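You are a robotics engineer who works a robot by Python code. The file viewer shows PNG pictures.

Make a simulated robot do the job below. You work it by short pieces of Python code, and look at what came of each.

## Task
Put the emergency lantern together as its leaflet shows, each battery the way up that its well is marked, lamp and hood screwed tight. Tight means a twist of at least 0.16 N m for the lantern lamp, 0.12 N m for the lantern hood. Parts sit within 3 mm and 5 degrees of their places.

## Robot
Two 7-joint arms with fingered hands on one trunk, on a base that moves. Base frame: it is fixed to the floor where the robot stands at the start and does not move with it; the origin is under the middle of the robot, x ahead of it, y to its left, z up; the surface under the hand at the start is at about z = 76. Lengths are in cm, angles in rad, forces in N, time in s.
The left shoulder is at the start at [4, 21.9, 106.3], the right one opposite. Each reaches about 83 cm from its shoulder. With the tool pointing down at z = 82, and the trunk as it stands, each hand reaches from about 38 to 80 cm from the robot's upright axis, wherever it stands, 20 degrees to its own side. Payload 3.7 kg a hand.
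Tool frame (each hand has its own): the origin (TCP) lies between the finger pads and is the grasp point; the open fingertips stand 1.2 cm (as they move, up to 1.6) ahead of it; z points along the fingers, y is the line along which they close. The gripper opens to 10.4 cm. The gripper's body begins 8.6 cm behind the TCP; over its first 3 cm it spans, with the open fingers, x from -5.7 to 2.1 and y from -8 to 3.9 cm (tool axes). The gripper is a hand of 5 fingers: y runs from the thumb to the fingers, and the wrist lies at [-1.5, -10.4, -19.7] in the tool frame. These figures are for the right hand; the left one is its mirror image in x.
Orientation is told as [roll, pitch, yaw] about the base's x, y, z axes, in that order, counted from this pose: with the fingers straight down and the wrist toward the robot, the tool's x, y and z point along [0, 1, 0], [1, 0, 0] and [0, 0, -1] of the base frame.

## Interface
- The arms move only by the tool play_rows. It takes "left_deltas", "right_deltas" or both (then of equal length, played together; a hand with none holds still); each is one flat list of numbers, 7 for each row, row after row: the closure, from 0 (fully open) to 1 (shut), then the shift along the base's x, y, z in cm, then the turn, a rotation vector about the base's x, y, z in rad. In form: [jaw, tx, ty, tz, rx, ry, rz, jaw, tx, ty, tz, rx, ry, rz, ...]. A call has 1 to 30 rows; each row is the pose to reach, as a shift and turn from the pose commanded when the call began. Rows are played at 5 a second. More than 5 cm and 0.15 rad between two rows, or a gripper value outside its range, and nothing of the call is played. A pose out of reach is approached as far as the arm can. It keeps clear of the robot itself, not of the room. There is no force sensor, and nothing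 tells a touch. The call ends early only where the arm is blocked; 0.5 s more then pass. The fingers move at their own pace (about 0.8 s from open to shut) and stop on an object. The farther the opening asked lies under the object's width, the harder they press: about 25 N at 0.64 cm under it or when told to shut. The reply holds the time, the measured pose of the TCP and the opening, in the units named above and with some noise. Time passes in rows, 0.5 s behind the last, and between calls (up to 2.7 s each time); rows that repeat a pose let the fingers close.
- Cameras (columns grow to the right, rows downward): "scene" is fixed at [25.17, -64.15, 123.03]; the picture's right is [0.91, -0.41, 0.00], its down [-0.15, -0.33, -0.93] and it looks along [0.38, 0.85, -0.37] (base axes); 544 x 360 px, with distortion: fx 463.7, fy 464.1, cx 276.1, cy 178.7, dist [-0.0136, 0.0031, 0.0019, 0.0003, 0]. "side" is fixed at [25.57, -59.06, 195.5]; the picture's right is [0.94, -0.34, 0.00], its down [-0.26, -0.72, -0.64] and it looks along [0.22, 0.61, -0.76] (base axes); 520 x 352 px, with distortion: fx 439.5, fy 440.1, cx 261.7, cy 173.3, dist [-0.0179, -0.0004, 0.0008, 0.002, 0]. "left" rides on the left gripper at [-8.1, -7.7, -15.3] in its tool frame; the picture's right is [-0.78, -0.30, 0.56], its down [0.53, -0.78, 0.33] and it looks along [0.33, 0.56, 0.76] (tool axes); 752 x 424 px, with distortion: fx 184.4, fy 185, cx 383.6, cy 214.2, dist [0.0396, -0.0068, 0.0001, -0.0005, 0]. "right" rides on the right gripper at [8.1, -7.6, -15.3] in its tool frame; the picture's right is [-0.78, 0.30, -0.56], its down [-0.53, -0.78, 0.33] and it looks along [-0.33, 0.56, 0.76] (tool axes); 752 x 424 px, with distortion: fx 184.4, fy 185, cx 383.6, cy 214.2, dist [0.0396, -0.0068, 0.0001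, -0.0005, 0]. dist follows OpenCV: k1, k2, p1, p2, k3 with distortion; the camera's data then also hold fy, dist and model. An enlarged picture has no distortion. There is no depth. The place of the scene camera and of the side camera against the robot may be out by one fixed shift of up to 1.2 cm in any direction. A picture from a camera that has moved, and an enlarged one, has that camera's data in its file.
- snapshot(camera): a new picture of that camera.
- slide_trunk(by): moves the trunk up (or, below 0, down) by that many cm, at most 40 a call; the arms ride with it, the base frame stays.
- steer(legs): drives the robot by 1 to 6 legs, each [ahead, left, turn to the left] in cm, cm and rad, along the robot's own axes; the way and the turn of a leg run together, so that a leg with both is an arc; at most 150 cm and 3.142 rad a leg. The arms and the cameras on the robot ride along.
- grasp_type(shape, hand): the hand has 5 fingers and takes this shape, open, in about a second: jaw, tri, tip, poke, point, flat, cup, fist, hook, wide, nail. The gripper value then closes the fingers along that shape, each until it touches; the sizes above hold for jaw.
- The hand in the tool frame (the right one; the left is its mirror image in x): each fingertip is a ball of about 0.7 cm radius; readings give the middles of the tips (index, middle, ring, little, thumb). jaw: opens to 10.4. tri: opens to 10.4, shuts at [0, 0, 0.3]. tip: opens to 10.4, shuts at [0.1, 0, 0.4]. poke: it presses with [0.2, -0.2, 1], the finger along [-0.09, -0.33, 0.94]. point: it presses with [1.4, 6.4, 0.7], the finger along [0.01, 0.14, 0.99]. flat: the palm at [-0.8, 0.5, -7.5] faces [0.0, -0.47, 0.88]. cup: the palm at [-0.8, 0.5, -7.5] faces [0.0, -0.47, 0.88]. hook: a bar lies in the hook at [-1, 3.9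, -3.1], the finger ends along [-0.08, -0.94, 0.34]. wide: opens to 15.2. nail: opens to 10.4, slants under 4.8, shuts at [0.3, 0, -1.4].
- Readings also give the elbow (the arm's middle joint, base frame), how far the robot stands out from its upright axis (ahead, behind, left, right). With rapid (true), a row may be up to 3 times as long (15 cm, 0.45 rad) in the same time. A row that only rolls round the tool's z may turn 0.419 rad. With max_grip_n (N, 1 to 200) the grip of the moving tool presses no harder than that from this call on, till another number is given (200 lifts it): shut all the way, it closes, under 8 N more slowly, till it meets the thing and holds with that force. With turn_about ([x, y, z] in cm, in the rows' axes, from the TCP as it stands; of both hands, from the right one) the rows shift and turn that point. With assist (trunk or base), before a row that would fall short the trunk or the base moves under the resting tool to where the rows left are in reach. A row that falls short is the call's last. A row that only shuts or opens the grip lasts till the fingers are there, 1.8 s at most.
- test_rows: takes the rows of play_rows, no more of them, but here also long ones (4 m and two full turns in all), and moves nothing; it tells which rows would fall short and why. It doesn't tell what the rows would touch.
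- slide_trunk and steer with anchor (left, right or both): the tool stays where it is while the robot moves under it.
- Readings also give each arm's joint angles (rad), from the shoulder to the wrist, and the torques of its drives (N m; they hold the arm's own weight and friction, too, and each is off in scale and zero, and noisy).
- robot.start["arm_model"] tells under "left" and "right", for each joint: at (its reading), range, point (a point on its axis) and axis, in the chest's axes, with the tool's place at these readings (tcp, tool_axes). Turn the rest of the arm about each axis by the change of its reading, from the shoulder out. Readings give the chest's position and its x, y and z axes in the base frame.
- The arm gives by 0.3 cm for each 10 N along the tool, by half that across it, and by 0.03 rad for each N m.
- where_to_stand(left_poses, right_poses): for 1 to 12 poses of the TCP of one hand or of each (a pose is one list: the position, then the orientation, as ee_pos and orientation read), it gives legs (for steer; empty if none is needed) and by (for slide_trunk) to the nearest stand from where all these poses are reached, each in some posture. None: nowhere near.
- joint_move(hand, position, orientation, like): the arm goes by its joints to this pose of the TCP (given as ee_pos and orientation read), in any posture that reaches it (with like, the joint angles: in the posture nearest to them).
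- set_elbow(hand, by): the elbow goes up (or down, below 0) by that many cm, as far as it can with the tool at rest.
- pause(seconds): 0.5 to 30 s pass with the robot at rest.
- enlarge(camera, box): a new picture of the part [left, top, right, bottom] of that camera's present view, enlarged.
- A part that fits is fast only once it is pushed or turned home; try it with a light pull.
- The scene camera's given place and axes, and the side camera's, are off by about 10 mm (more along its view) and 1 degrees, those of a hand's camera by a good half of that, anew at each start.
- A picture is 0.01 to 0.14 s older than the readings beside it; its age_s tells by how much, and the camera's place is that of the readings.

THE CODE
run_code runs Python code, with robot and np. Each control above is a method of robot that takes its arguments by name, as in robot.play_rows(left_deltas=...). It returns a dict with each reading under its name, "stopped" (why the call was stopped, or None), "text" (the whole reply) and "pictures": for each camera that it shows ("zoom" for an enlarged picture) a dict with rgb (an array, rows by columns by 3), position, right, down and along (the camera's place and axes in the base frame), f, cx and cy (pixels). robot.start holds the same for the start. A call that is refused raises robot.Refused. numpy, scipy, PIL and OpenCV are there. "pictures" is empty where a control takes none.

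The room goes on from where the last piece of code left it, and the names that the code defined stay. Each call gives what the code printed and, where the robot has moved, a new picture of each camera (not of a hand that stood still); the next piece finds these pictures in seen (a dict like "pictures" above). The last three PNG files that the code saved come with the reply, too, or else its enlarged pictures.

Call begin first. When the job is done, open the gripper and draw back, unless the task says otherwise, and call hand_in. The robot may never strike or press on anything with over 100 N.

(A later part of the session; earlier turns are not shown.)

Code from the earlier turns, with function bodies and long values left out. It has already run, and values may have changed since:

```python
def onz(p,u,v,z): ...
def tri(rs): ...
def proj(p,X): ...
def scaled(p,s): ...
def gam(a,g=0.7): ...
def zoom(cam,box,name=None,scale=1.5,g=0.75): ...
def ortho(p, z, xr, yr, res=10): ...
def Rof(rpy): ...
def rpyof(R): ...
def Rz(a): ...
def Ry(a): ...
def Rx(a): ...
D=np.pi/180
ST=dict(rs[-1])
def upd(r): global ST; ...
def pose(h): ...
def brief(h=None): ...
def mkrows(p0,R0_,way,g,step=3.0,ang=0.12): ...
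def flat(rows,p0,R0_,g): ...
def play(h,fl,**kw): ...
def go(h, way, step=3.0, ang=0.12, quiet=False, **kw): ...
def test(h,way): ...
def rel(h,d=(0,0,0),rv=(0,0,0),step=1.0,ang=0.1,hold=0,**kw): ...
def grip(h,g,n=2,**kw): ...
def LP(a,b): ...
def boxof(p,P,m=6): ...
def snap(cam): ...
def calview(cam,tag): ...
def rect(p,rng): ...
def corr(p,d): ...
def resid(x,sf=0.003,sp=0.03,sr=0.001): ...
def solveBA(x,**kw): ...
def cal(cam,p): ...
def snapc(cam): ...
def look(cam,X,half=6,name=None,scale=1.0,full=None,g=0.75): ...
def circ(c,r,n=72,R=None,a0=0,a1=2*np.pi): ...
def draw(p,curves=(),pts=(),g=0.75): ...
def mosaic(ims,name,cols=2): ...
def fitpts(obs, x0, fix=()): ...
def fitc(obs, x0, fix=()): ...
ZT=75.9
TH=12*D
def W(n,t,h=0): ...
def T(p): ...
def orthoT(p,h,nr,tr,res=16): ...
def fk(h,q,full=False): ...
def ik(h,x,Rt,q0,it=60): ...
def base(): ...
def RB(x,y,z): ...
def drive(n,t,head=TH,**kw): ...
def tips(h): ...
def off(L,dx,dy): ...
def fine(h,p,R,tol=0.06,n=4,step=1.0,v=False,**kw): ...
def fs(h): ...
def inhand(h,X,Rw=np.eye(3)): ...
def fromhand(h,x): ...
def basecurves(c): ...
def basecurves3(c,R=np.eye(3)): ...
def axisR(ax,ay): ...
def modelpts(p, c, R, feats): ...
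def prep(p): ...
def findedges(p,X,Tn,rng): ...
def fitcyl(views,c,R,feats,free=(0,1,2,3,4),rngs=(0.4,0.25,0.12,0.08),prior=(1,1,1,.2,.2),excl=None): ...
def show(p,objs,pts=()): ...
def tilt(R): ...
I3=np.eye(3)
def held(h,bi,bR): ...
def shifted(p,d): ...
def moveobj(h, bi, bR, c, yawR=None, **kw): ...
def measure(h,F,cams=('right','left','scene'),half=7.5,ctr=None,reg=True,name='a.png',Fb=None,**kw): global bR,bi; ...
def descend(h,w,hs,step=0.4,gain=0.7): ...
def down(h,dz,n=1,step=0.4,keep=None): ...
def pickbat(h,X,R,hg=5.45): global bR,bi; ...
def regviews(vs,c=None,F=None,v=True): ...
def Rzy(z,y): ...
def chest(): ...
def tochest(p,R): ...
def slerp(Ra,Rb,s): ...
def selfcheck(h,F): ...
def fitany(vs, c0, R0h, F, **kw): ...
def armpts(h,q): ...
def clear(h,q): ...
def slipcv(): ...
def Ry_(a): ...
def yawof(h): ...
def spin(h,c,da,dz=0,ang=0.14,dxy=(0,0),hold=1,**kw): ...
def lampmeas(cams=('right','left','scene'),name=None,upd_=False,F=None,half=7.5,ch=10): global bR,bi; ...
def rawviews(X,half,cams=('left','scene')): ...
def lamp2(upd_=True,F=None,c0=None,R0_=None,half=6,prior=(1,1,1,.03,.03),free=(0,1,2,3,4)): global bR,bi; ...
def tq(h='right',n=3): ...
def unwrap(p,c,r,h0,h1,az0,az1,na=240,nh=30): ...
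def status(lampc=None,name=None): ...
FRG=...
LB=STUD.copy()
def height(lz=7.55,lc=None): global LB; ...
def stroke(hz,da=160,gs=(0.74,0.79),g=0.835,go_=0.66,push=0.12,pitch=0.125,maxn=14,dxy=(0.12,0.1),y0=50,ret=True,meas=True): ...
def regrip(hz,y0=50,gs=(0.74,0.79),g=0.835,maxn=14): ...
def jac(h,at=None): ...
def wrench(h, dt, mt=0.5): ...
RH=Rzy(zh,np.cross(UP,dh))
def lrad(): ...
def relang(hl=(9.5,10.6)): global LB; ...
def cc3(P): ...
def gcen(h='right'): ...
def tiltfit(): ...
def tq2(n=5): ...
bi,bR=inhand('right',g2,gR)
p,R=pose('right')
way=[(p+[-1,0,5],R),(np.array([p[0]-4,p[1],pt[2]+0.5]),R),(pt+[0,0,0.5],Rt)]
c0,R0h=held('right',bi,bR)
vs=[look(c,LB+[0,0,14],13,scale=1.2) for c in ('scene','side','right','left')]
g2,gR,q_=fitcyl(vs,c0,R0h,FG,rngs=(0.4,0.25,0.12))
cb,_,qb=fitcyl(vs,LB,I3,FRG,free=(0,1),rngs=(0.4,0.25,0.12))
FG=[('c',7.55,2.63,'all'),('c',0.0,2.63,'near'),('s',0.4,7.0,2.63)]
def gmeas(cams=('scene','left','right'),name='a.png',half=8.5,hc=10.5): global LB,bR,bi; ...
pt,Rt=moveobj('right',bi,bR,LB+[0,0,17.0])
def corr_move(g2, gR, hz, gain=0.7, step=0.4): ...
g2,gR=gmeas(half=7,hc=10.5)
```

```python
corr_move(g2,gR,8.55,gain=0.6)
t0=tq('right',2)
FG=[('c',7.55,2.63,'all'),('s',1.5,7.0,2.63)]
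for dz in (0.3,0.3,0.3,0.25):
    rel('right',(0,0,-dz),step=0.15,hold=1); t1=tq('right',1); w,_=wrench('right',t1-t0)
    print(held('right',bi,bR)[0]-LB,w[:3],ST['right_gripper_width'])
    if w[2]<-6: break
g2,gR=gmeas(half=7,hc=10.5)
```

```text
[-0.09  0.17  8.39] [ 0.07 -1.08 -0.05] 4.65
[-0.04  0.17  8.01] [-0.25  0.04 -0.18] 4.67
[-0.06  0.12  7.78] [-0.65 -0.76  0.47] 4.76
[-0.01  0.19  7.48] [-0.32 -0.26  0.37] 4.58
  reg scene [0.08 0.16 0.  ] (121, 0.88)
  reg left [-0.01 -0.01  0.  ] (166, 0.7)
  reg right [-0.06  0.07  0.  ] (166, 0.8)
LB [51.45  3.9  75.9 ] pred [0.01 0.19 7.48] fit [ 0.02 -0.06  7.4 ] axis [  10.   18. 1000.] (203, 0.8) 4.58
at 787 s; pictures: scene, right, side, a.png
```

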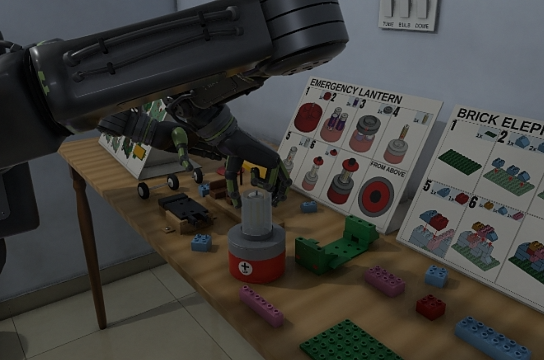

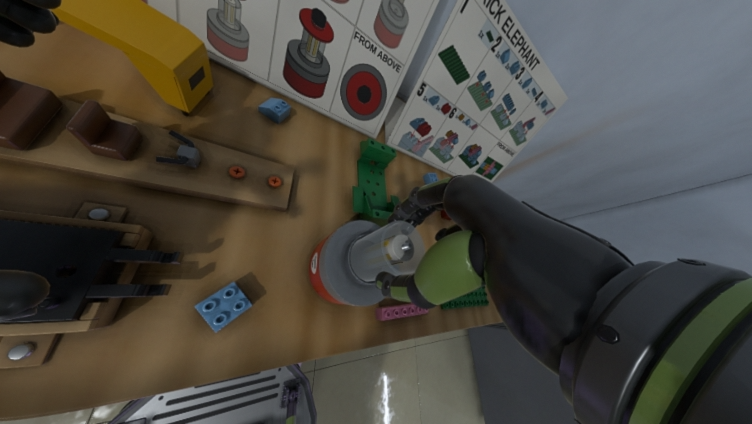

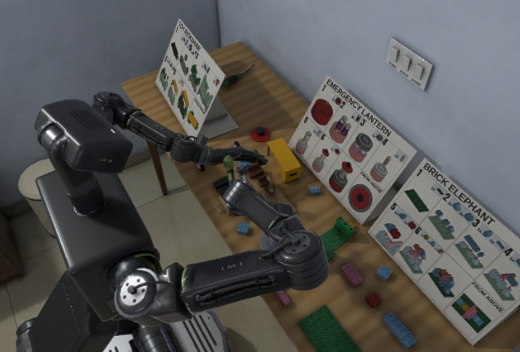

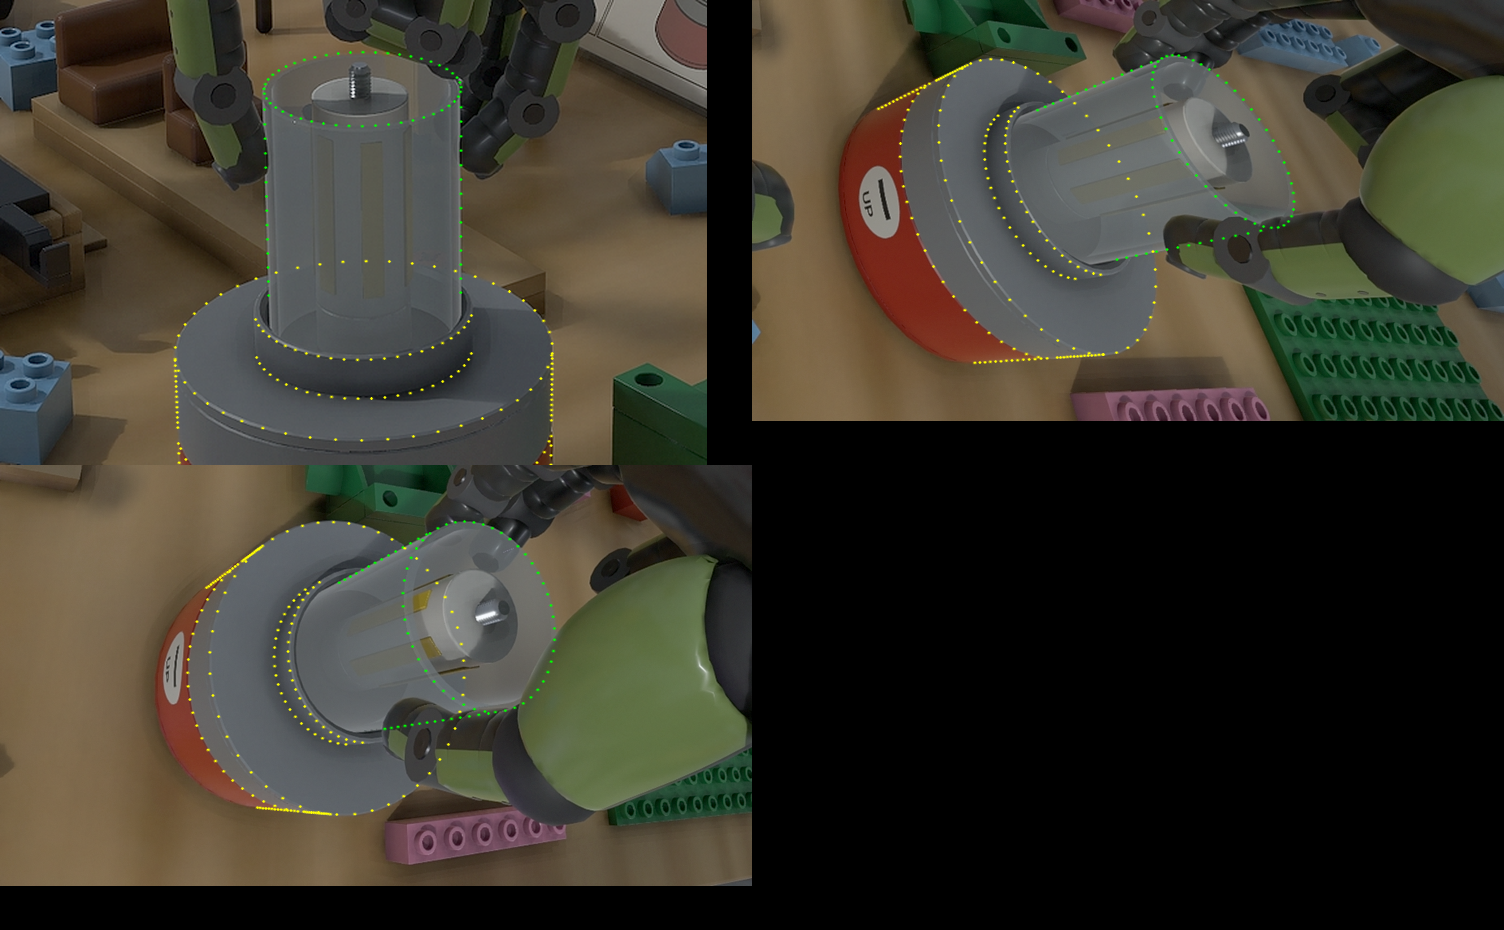

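```python
for dz in (0.12,0.12,0.12):
    rel('right',(0,0,-dz),step=0.15,hold=1); t1=tq('right',2); w,_=wrench('right',t1-t0)
    print(held('right',bi,bR)[0]-LB,w[:3],ST['right_gripper_width'])
    if w[2]<-3: break
for g in (0.525,0.49,0.45,0.38,0.3): grip('right',g,n=1)
p,R=pose('right'); go('right',[(p+[0,0,7],R)],step=1.5)
vs=[look(c,LB+[0,0,10.5],7,scale=1.3 if c=='scene' else 1.0) for c in ('scene','left','right')]
LB,_,qb=fitcyl(vs[:2],LB,I3,FRG,free=(0,1),rngs=(0.3,0.2,0.1))
vs=regviews(vs,c=LB,F=FRG)
g2,gR,q_=fitcyl(vs,LB+[0,0,7.26],I3,FG,rngs=(0.3,0.2,0.1,0.06)); print('LB',LB,'fit',g2-LB,'axis',np.round(gR[:,2]*1000),q_)
mosaic([gam(v['rgb']) for v in vs],'a.png')
r=relang(hl=(9.8,11.0))
```

```text
[ 0.1  -0.11  7.22] [-0.3  -1.18  0.27] 4.77
[-0.07 -0.05  7.27] [-0.2   0.16 -2.28] 4.74
[-0.09 -0.01  7.23] [-0.47 -0.34 -4.4 ] 4.74
right pos [51.39, 4.17, 96.31] rpy [-0.3 -0.1 -9.6] w 7.16 q [ 2.01  0.51 -1.9   2.14 -1.9   1.54 -1.13] elb [43.45, -24.38, 123.75]
  reg scene [0.07 0.16 0.  ] (126, 0.85)
  reg left [-0.01 -0.01  0.  ] (165, 0.73)
  reg right [ 0.18 -0.05  0.  ] (165, 0.87)
LB [51.41  3.95 75.9 ] fit [-0.05 -0.02  7.28] axis [  -2.   11. 1000.] (218, 0.93)
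  base [51.49  4.11 75.9 ] lamp off [ 0.01 -0.02] label -134.8 [-149 -121] strip nan rel nan yaw -9.6
at 795 s; pictures: scene, right, side, a.png
```

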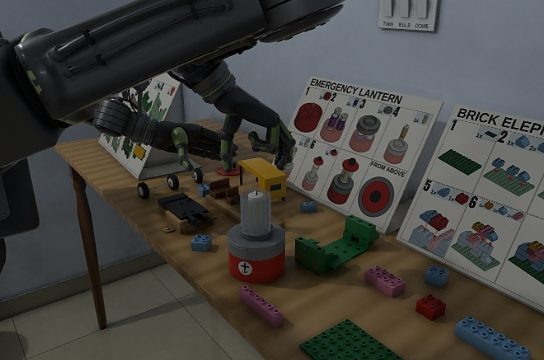

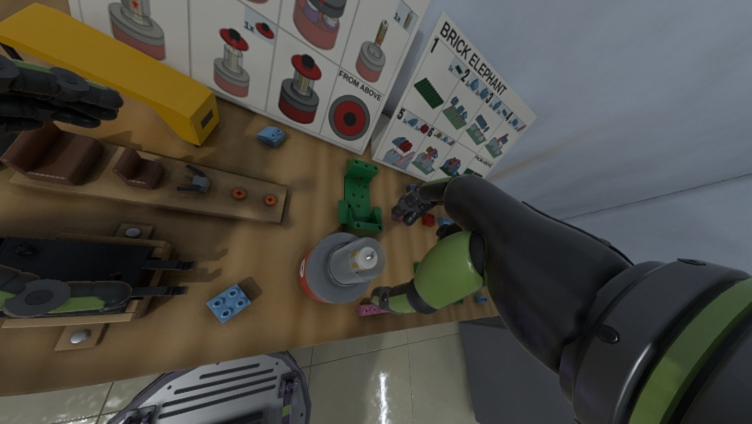

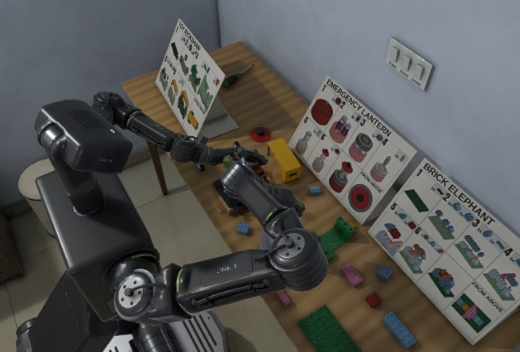

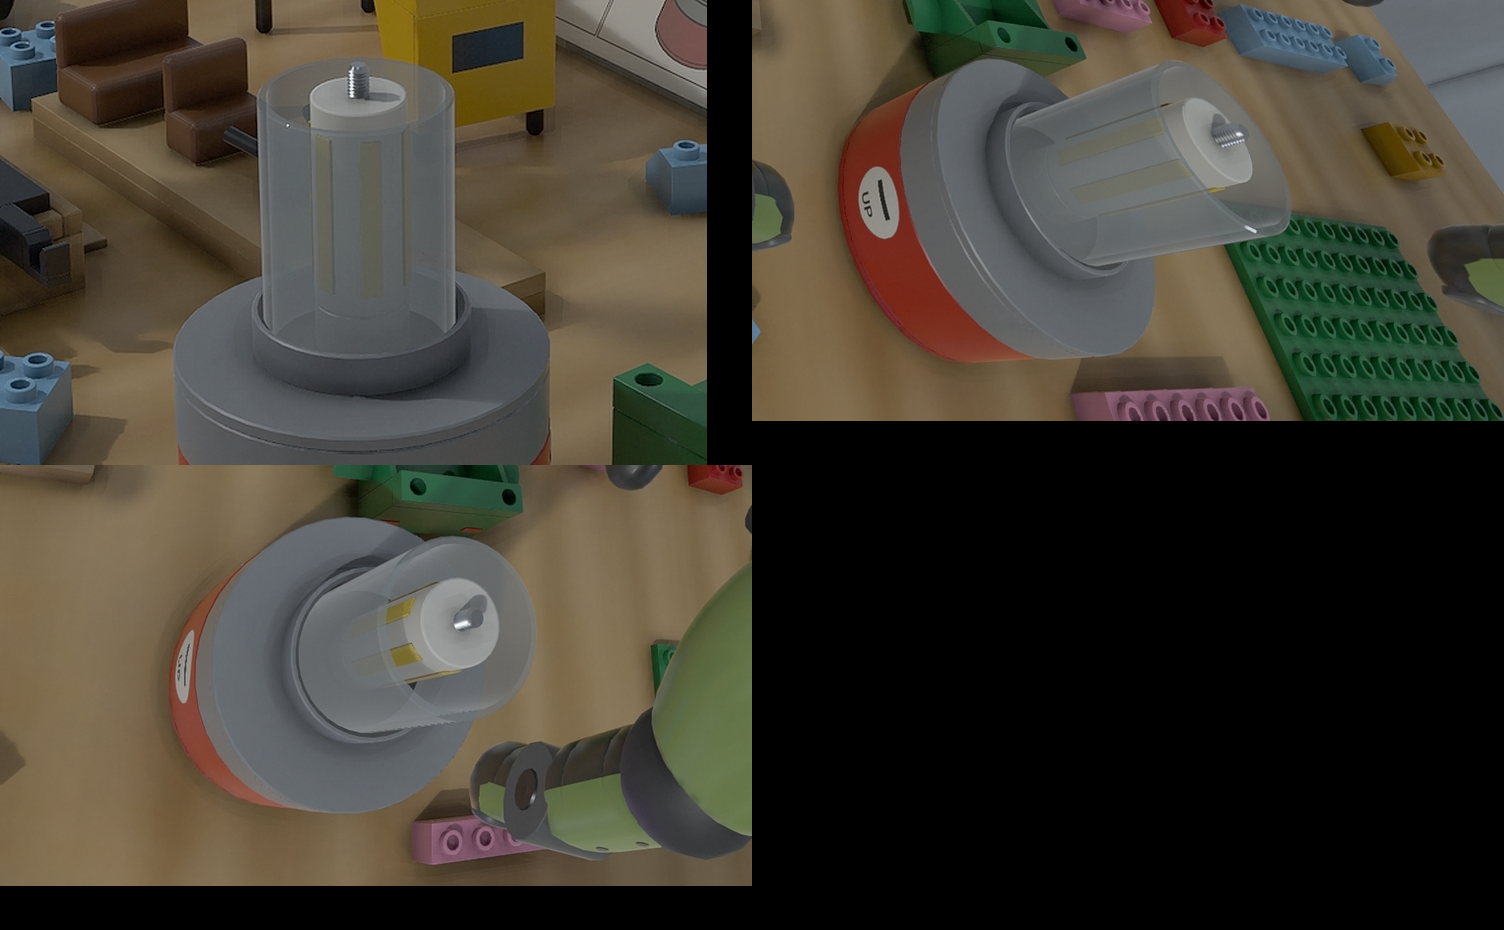

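```python
HD=np.array([63.64,54.94,ZT])
vs=[look(c,HD+[0,0,1.5],5,scale=1.5 if c!='left' else 1.1) for c in ('scene','side','left')]
FH=[('c',0.4,4.1,'all'),('c',3.0,1.7,'all')]
mosaic([show(v,[(HD,I3,FH)]) for v in vs],'a.png')
print(pose('left'),pose('right'),base(),chest()[0])
```

```text
(array([50.24, 24.3 , 90.93]), array([[-0.27,  0.85,  0.46],
       [ 0.43,  0.53, -0.73],
       [-0.86,  0.  , -0.5 ]])) (array([51.39,  4.17, 96.31]), array([[ 0.17,  0.99,  0.  ],
       [ 0.99, -0.17, -0.  ],
       [-0.  ,  0.  , -1.  ]])) [6.19 4.4  0.23] [  6.28   4.6  112.23]
at 795 s; pictures: a.png
```

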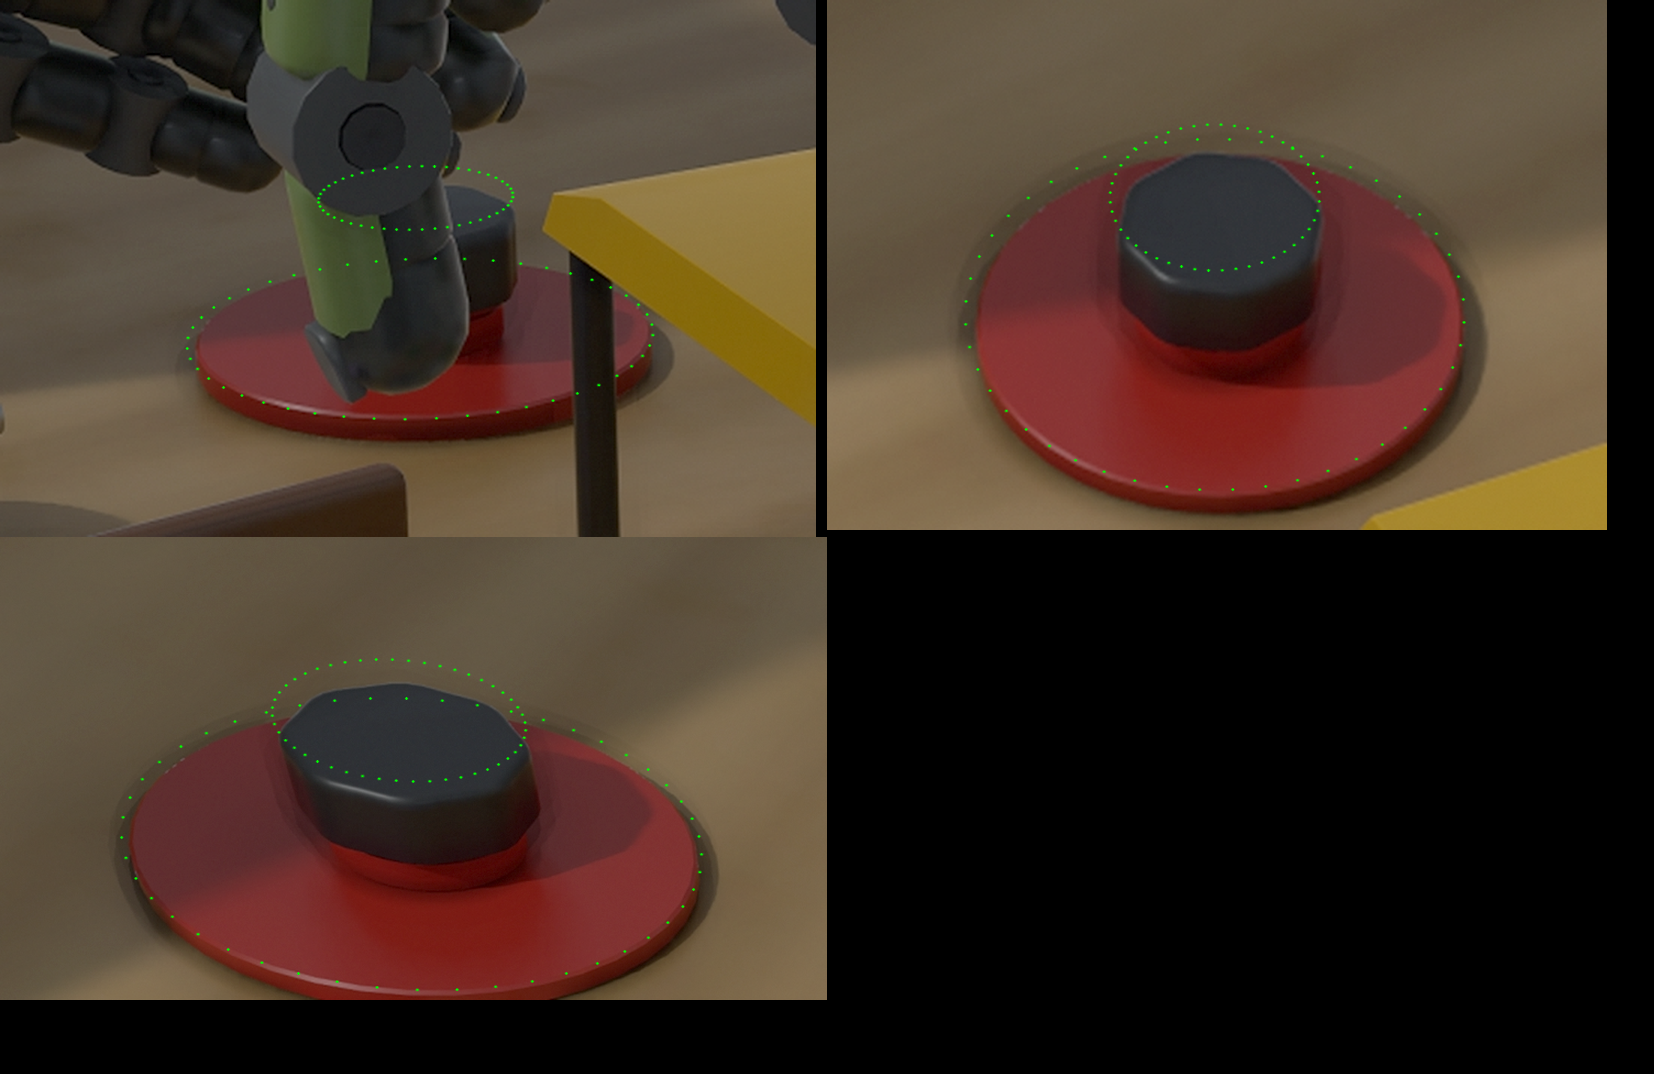

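```python
p,R=pose('right')
wr=[(p+[0,0,8],R),(RB(42,-25,111),Ry_(10))]
print(test('right',wr)[:150]); go('right',wr)
p,R=pose('left'); RLp=Rof([0,0,TH-0.3])
wl=[(p+[-3,0,12],R),(RB(36,26,112),slerp(R,RLp,0.5)),(RB(33,28,118),RLp)]
print(test('left',wl)[:400])
```

```text
every row is in reach
right fingertips at the last pose, as now bent (base frame): [[56.8, -8.9, 110.5], [57.1, -10.6, 110.5], [52.4, -13.2, 116.4], [
right pos [52.65, -10.78, 111.0] rpy [0.2 0.5 9.6] w 7.16 q [ 2.3   1.11 -1.72  2.12 -1.59  1.52 -2.09] elb [32.66, -40.47, 122.38]
every row is in reach
left fingertips at the last pose, as now bent (base frame): [[38.9, 37.8, 118.2], [39.2, 39.4, 118.1], [39.4, 41.0, 118.5], [39.1, 42.7, 120.5], [25.1, 39.6, 118.2]]
at 797 s; pictures: scene, right, side
```

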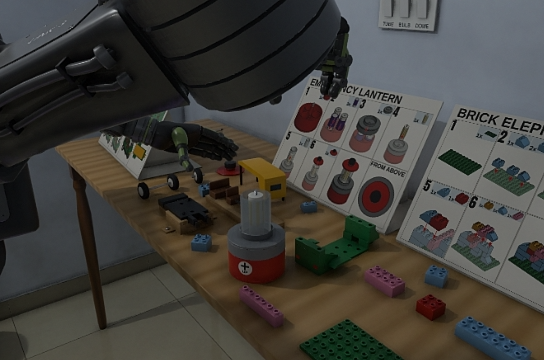

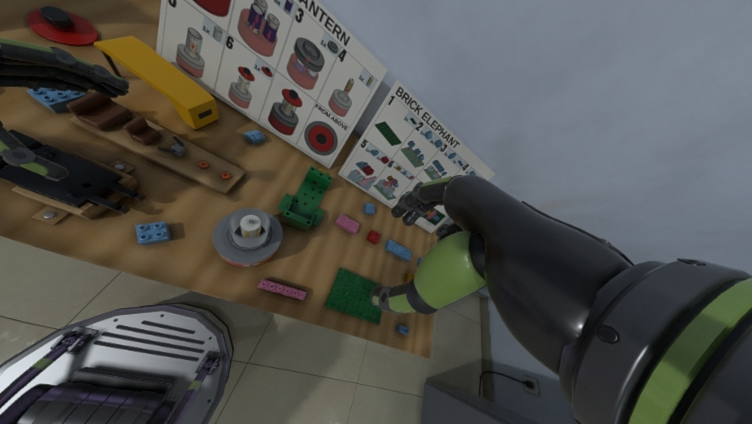

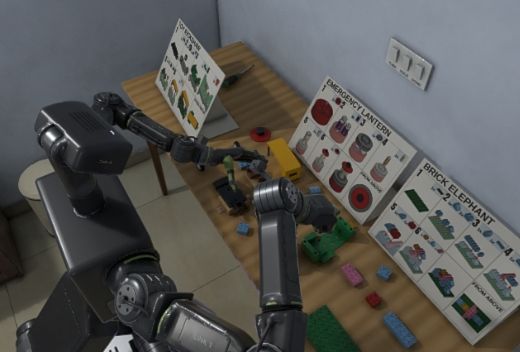

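```python
go('left',wl)
vs=[look(c,HD+[0,0,1.5],5,scale=1.5) for c in ('scene','side')]
FH=[('c',0.4,3.97,'all'),('c',0.0,4.0,'near'),('s',1.4,2.4,1.66)]
hc,_,q_=fitcyl(vs,HD,I3,FH,free=(0,1),rngs=(0.4,0.2,0.1)); print(hc,q_,T(hc))
FH2=FH+[('c',2.6,1.65,'all'),('c',1.2,1.65,'near'),('c',0.4,1.45,'near')]
mosaic([show(v,[(hc,I3,FH2)]) for v in vs],'a.png')
print(ST['stands out'],T(ST['left_elbow']) if 'left_elbow' in ST else list(ST.keys()))
```

```text
left pos [31.94, 38.85, 117.68] rpy [-0.1  0.1 -5.2] w 12.63 q [ 1.95  1.27 -0.94  2.12  1.85 -1.8   0.64] elb [8.33, 57.83, 117.34]
[63.63 54.7  75.9 ] (191, 0.82) [73.62 40.27  0.  ]
[49.0, 36.9, 59.1, 56.3] [20.17 54.83 41.44]
at 802 s; pictures: scene, left, side, a.png
```

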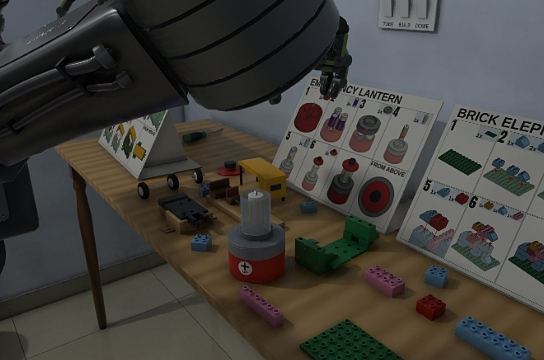

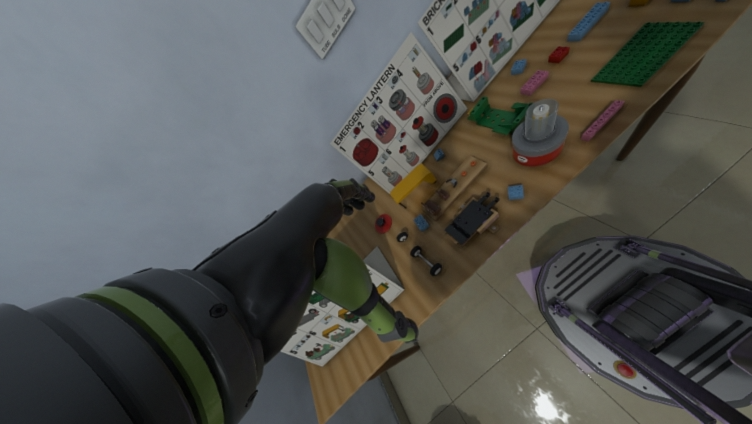

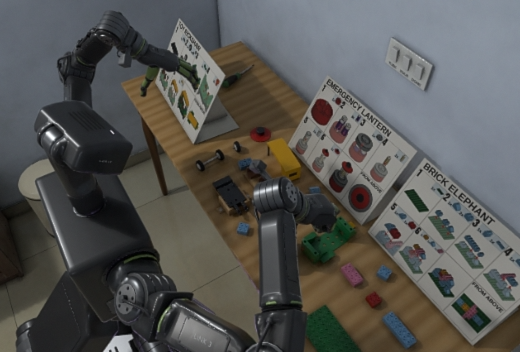

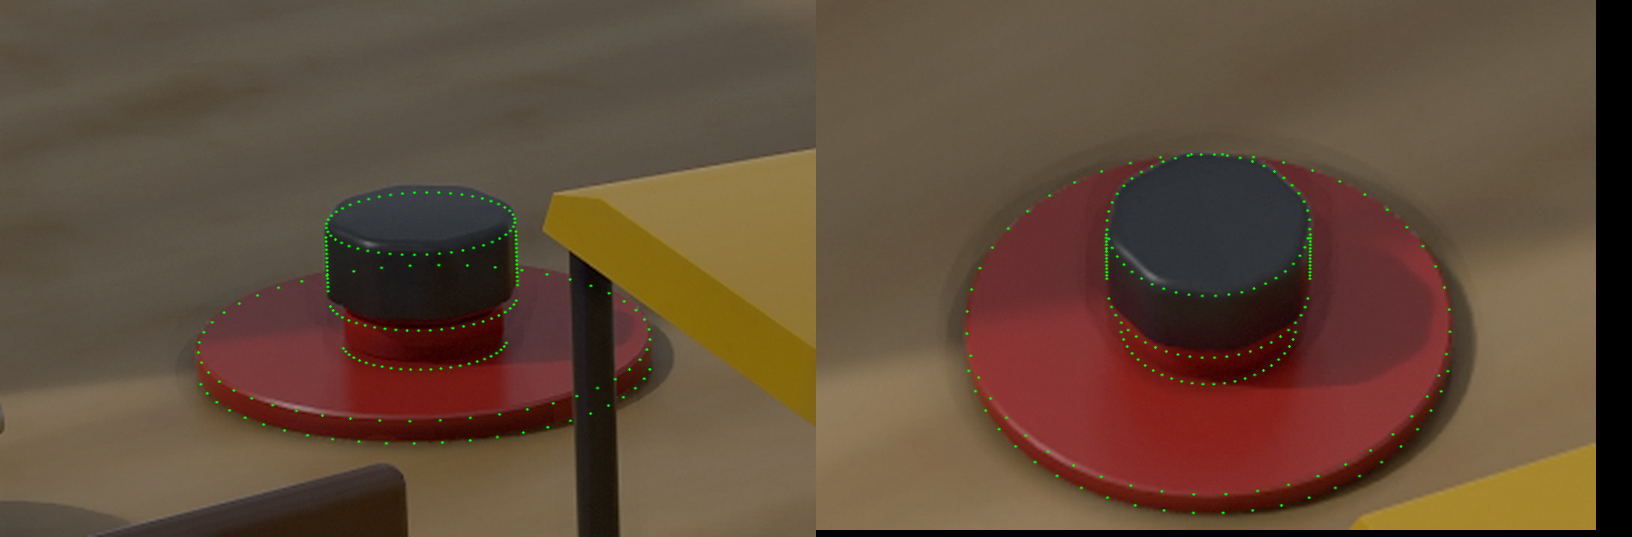

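```python
pv=vs[1]
az=[]
for u,v in [(1155,283),(1245,285),(1305,240),(1302,190),(1255,158),(1175,155),(1120,190),(1110,245)]:
    X=onz(pv,u-816,v,ZT+2.65)-hc; az.append(np.degrees(np.arctan2(X[1],X[0]))); print(np.round(np.hypot(*X[:2]),2),round(az[-1],1),round(az[-1]%45,1))
drive(10,25); drive(20,41,TH+10*D)
for y in (10,20,30):
    print(y,test('right',[(hc+[-6,-6,28],Ry_(y)),(hc+[0,0,18],Ry_(y)),(hc+[0,0,2.3],Ry_(y))])[:300])
```

```text
1.65 -140.3 39.7
1.58 -86.7 3.3
1.63 -33.9 11.1
1.71 6.9 6.9
1.69 43.7 43.7
1.66 89.8 44.8
1.62 133.4 43.4
1.67 179.5 44.5
drive None [ 4.59 26.56  0.22] [10.01 25.03] [49.0, 36.9, 59.2, 56.1]
drive None [11.11 44.8   0.38] [20.18 41.51] [49.0, 37.0, 59.0, 56.3]
10 every row is in reach
right fingertips at the last pose, as now bent (base frame): [[67.7, 56.3, 77.7], [68.0, 54.6, 77.7], [63.4, 52.1, 83.6], [63.5, 51.0, 84.3], [59.2, 53.9, 77.8]]
20 every row is in reach
right fingertips at the last pose, as now bent (base frame): [[67.4, 57.0, 77.7], [67.9, 55.4, 77.7], [63.8, 52.1, 83.6], [64.1, 51.0, 84.3], [59.4, 53.1, 77.8]]
30 every row is in reach
right fingertips at the last pose, as now bent (base frame): [[66.9, 57.6, 77.7], [67.7, 56.1, 77.7], [64.3, 52.2, 83.6], [64.7, 51.2, 84.3], [59.7, 52.4, 77.8]]
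at 807 s; pictures: scene, right, left, side
```

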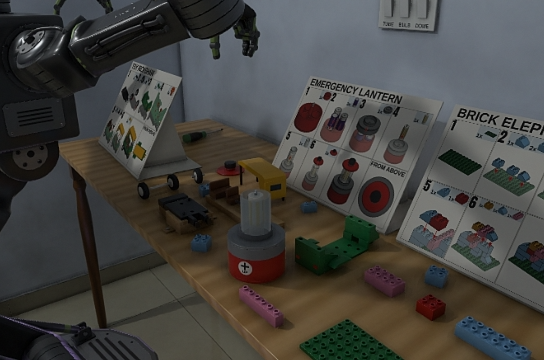

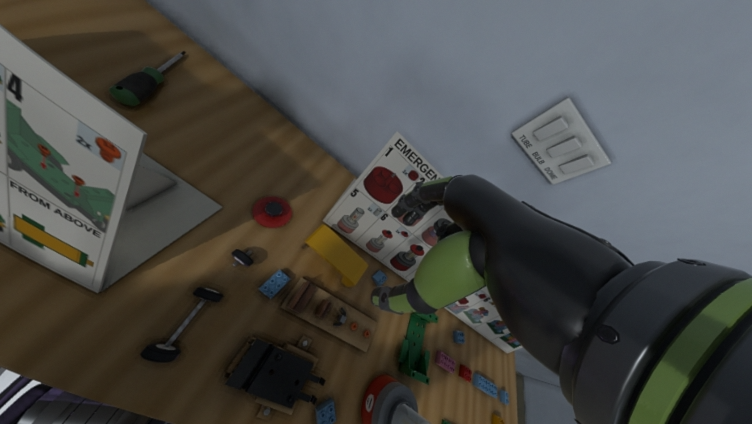

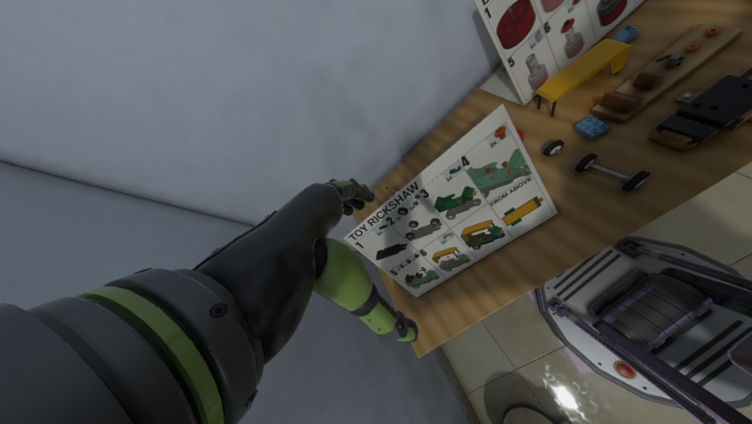

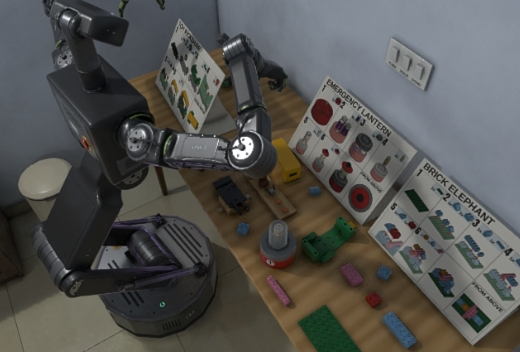

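```python
print(base(),chest()[0])
q0=np.array(ST['right_joint angles'])
leaf=np.vstack([np.linspace(W(64,48,27),W(49,48,0),40),np.linspace(W(64,48,27),W(64,90,27),30)])
for y in (23,45,58,68):
    R=Ry_(y); 
    print(y,test('right',[(hc+[-4,-6,30],R),(hc+[0,0,18],R),(hc+[0,0,2.3],R)])[:160].split('\n')[0])
    cam=hc+[0,0,2.3]+R@np.array([8.1,-7.6,-15.3]); wr_=hc+[0,0,2.3]+R@np.array([-1.5,-10.4,-19.7])
    print('   cam',T(cam),'wrist',T(wr_))
ps=snapc('side'); pr=snapc('right'); pc=snapc('scene')
ims=[]
for cam in ('right','side','scene'):
    q=look(cam,W(66,42,10),22,scale=1.3)
    ims.append(draw(q,[leaf,circ(hc,4,24),np.linspace(W(68,33,8),W(80,33,8),10),np.linspace(W(80,29.8,0),W(94,29.8,27),20)]))
mosaic(ims,'a.png')
```

```text
[11.11 44.8   0.38] [ 11.27  44.8  112.09]
23 every row is in reach
   cam [64.63 46.78 17.61] wrist [63.69 36.82 22.  ]
45 every row is in reach
   cam [62.84 42.93 17.61] wrist [65.71 33.35 22.  ]
58 every row is in reach
   cam [62.52 40.44 17.61] wrist [67.47 31.75 22.  ]
68 every row is in reach
   cam [62.66 38.51 17.61] wrist [69.04 30.81 22.  ]
at 807 s; pictures: scene, side, a.png
```

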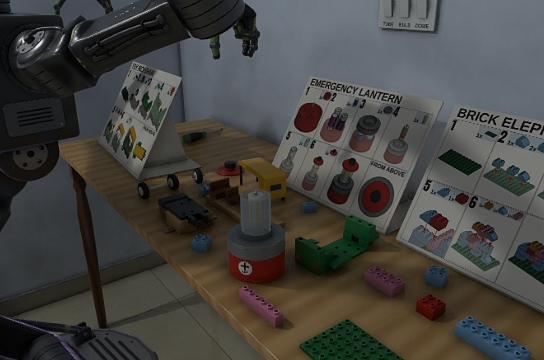

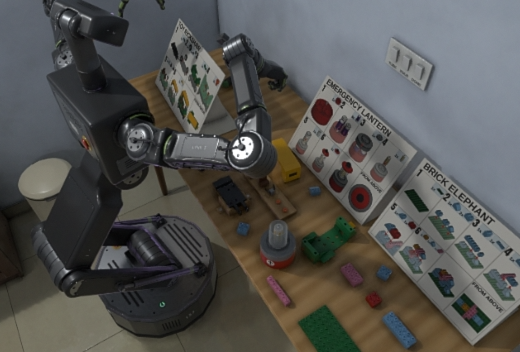

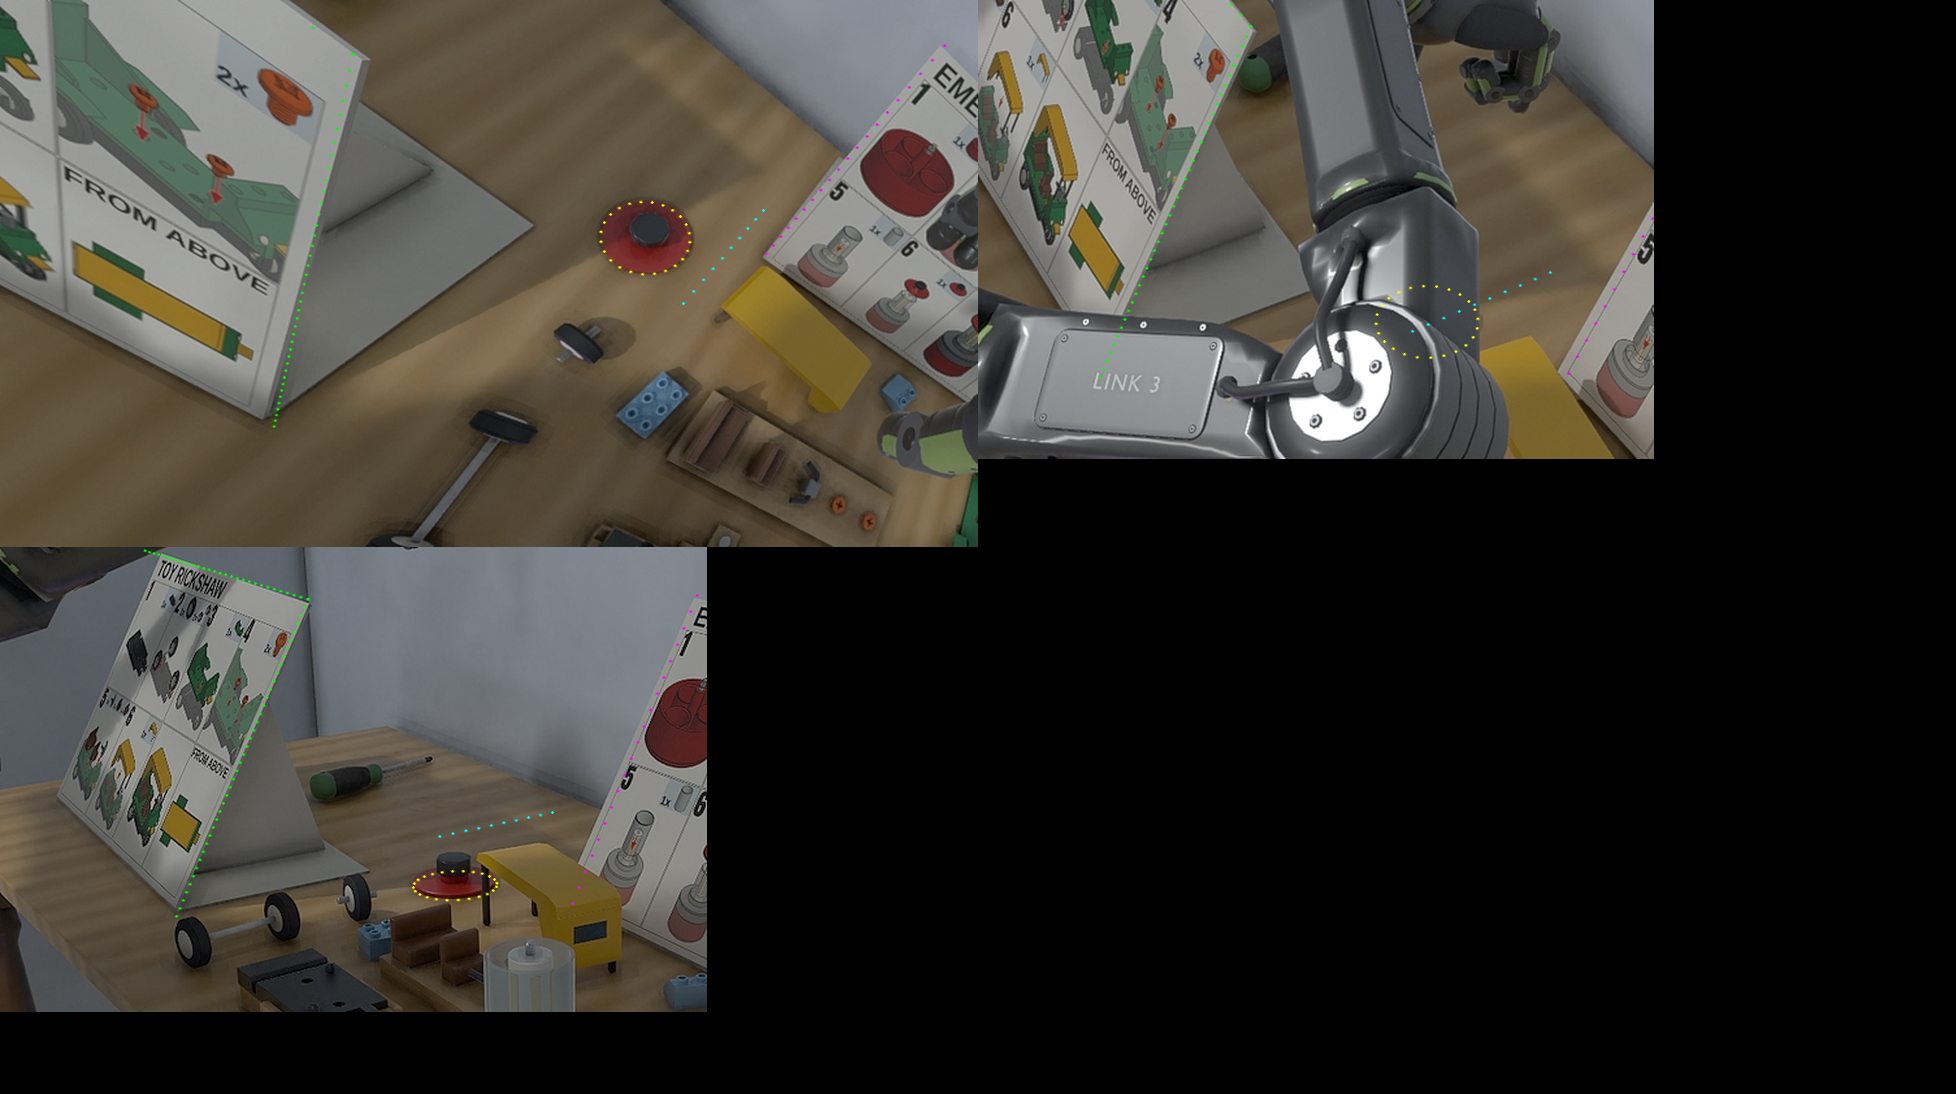

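```python
Rh=Ry_(68)
grip('right',0.53,n=1)
p,R=pose('right')
way=[(W(66,30,33),Ry_(50)),(W(72,37,28),Rh),(hc+[0,0,16],Rh),(hc+[0,0,7],Rh)]
print(test('right',way)[:60]); ok=go('right',way,step=2.5)
vs=[look(c,hc+[0,0,3],7,scale=1.3) for c in ('scene','side','right')]
FH=[('c',0.42,3.97,'all'),('c',0.0,4.0,'near'),('s',1.5,2.5,1.64)]
h2,_,q_=fitcyl(vs[2:],hc,I3,FH,free=(0,1),rngs=(0.4,0.2,0.1)); print(h2,q_)
mosaic([show(v,[(hc,I3,FH)]) for v in vs],'a.png'); print(tips('right')-hc)
```

```text
every row is in reach
right fingertips at the last pose, as 
right pos [63.5, 54.55, 82.57] rpy [ 0.1 -0.2 68. ] w 4.86 q [ 1.57  0.72 -1.9   1.71 -1.81  0.62 -2.82] elb [53.3, 17.21, 111.63]
[63.64 54.63 75.9 ] (96, 0.79)
[[ 0.16  3.11  6.31]
 [ 1.87  2.54  6.26]
 [ 1.93 -1.76 12.19]
 [ 3.02 -2.32 12.86]
 [-1.33 -3.18  6.34]]
at 813 s; pictures: scene, right, side, a.png
```

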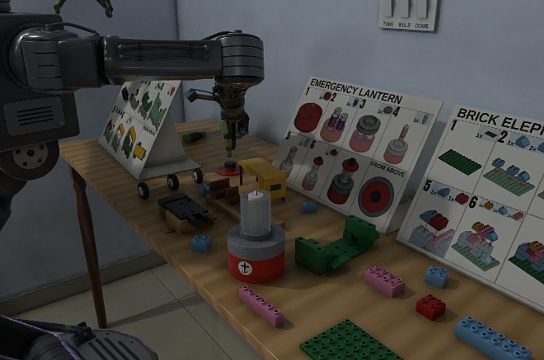

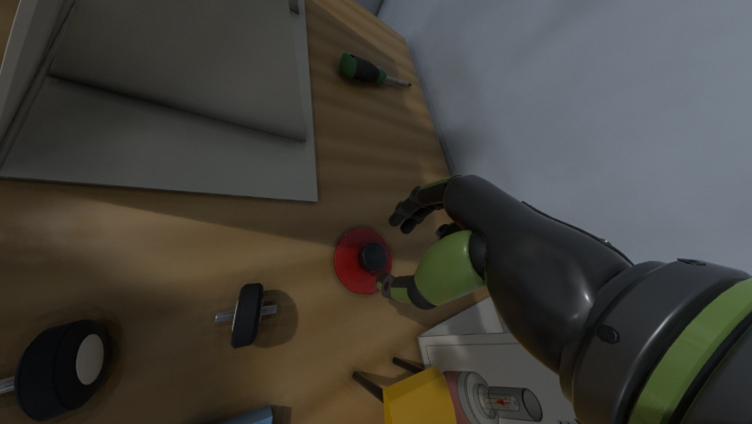

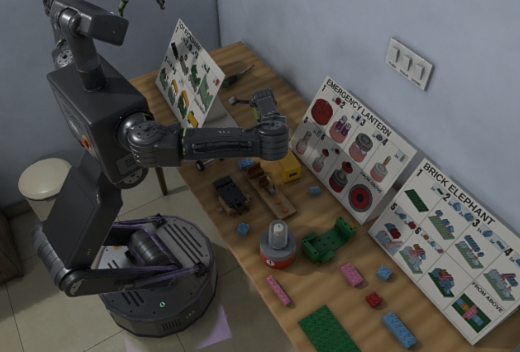

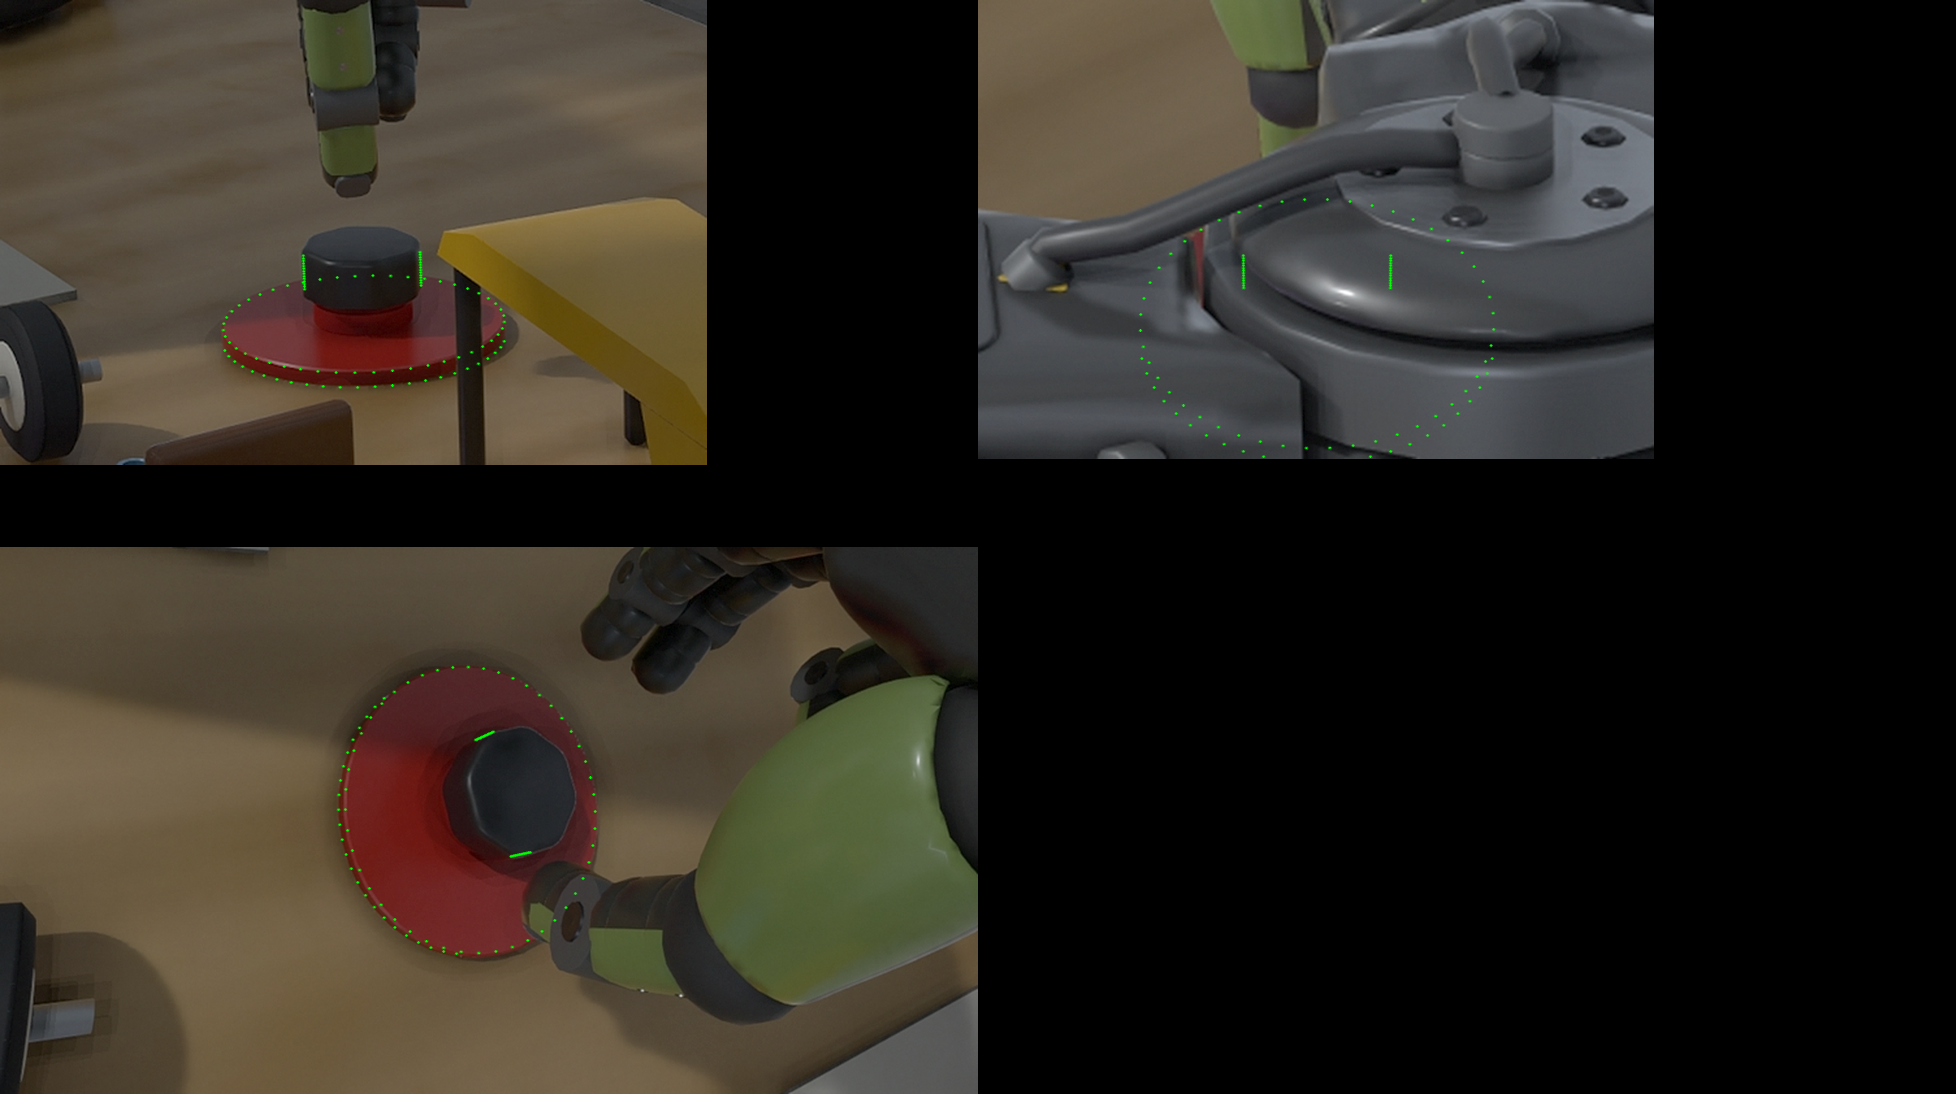

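```python
hc=np.array([63.64,54.66,ZT]); tg=hc+[0,0,2.35]+0.15*Rh[:,0]
fine('right',tg+[0,0,2.0],Rh,n=3,tol=0.1); rel('right',(0,0,-2.0),step=0.7,hold=1); fine('right',tg,Rh,n=1,tol=0.12)
print(pose('right')[0]-hc, tips('right')-hc)
for g in (0.60,0.65,0.69,0.72):
    grip('right',g,n=2,max_grip_n=10); print(g,ST['right_gripper_width'])
grip('right',0.76,n=3,max_grip_n=10); print(ST['right_gripper_width']); gcen()
vs=[look(c,hc+[0,0,2],6,scale=1.3) for c in ('scene','right')]
h2,hR,q_=fitcyl(vs,hc,I3,FH,rngs=(0.4,0.2,0.1)); print(h2,hR[:,2],q_)
mosaic([show(v,[(h2,hR,FH)]) for v in vs],'a.png'); print(tips('right')-hc)
```

```text
[-0.12  0.09  2.31] [[ 0.18  3.35  1.94]
 [ 1.88  2.77  1.88]
 [ 1.98 -1.49  7.83]
 [ 3.07 -2.05  8.49]
 [-1.32 -2.94  2.  ]]
0.6 4.05
0.65 3.73
0.69 3.1
0.72 2.97
2.82
  grip centre [63.53 54.84] r 2.18 tool off [0.06 0.09]
[63.75 55.04 75.94] [-0.02 -0.01  1.  ] (183, 0.83)
[[ 0.    2.36  1.96]
 [ 1.39  1.77  1.96]
 [ 2.03 -1.44  8.82]
 [ 3.08 -1.88  9.27]
 [-0.89 -1.85  2.02]]
at 821 s; pictures: scene, right, side, a.png
```

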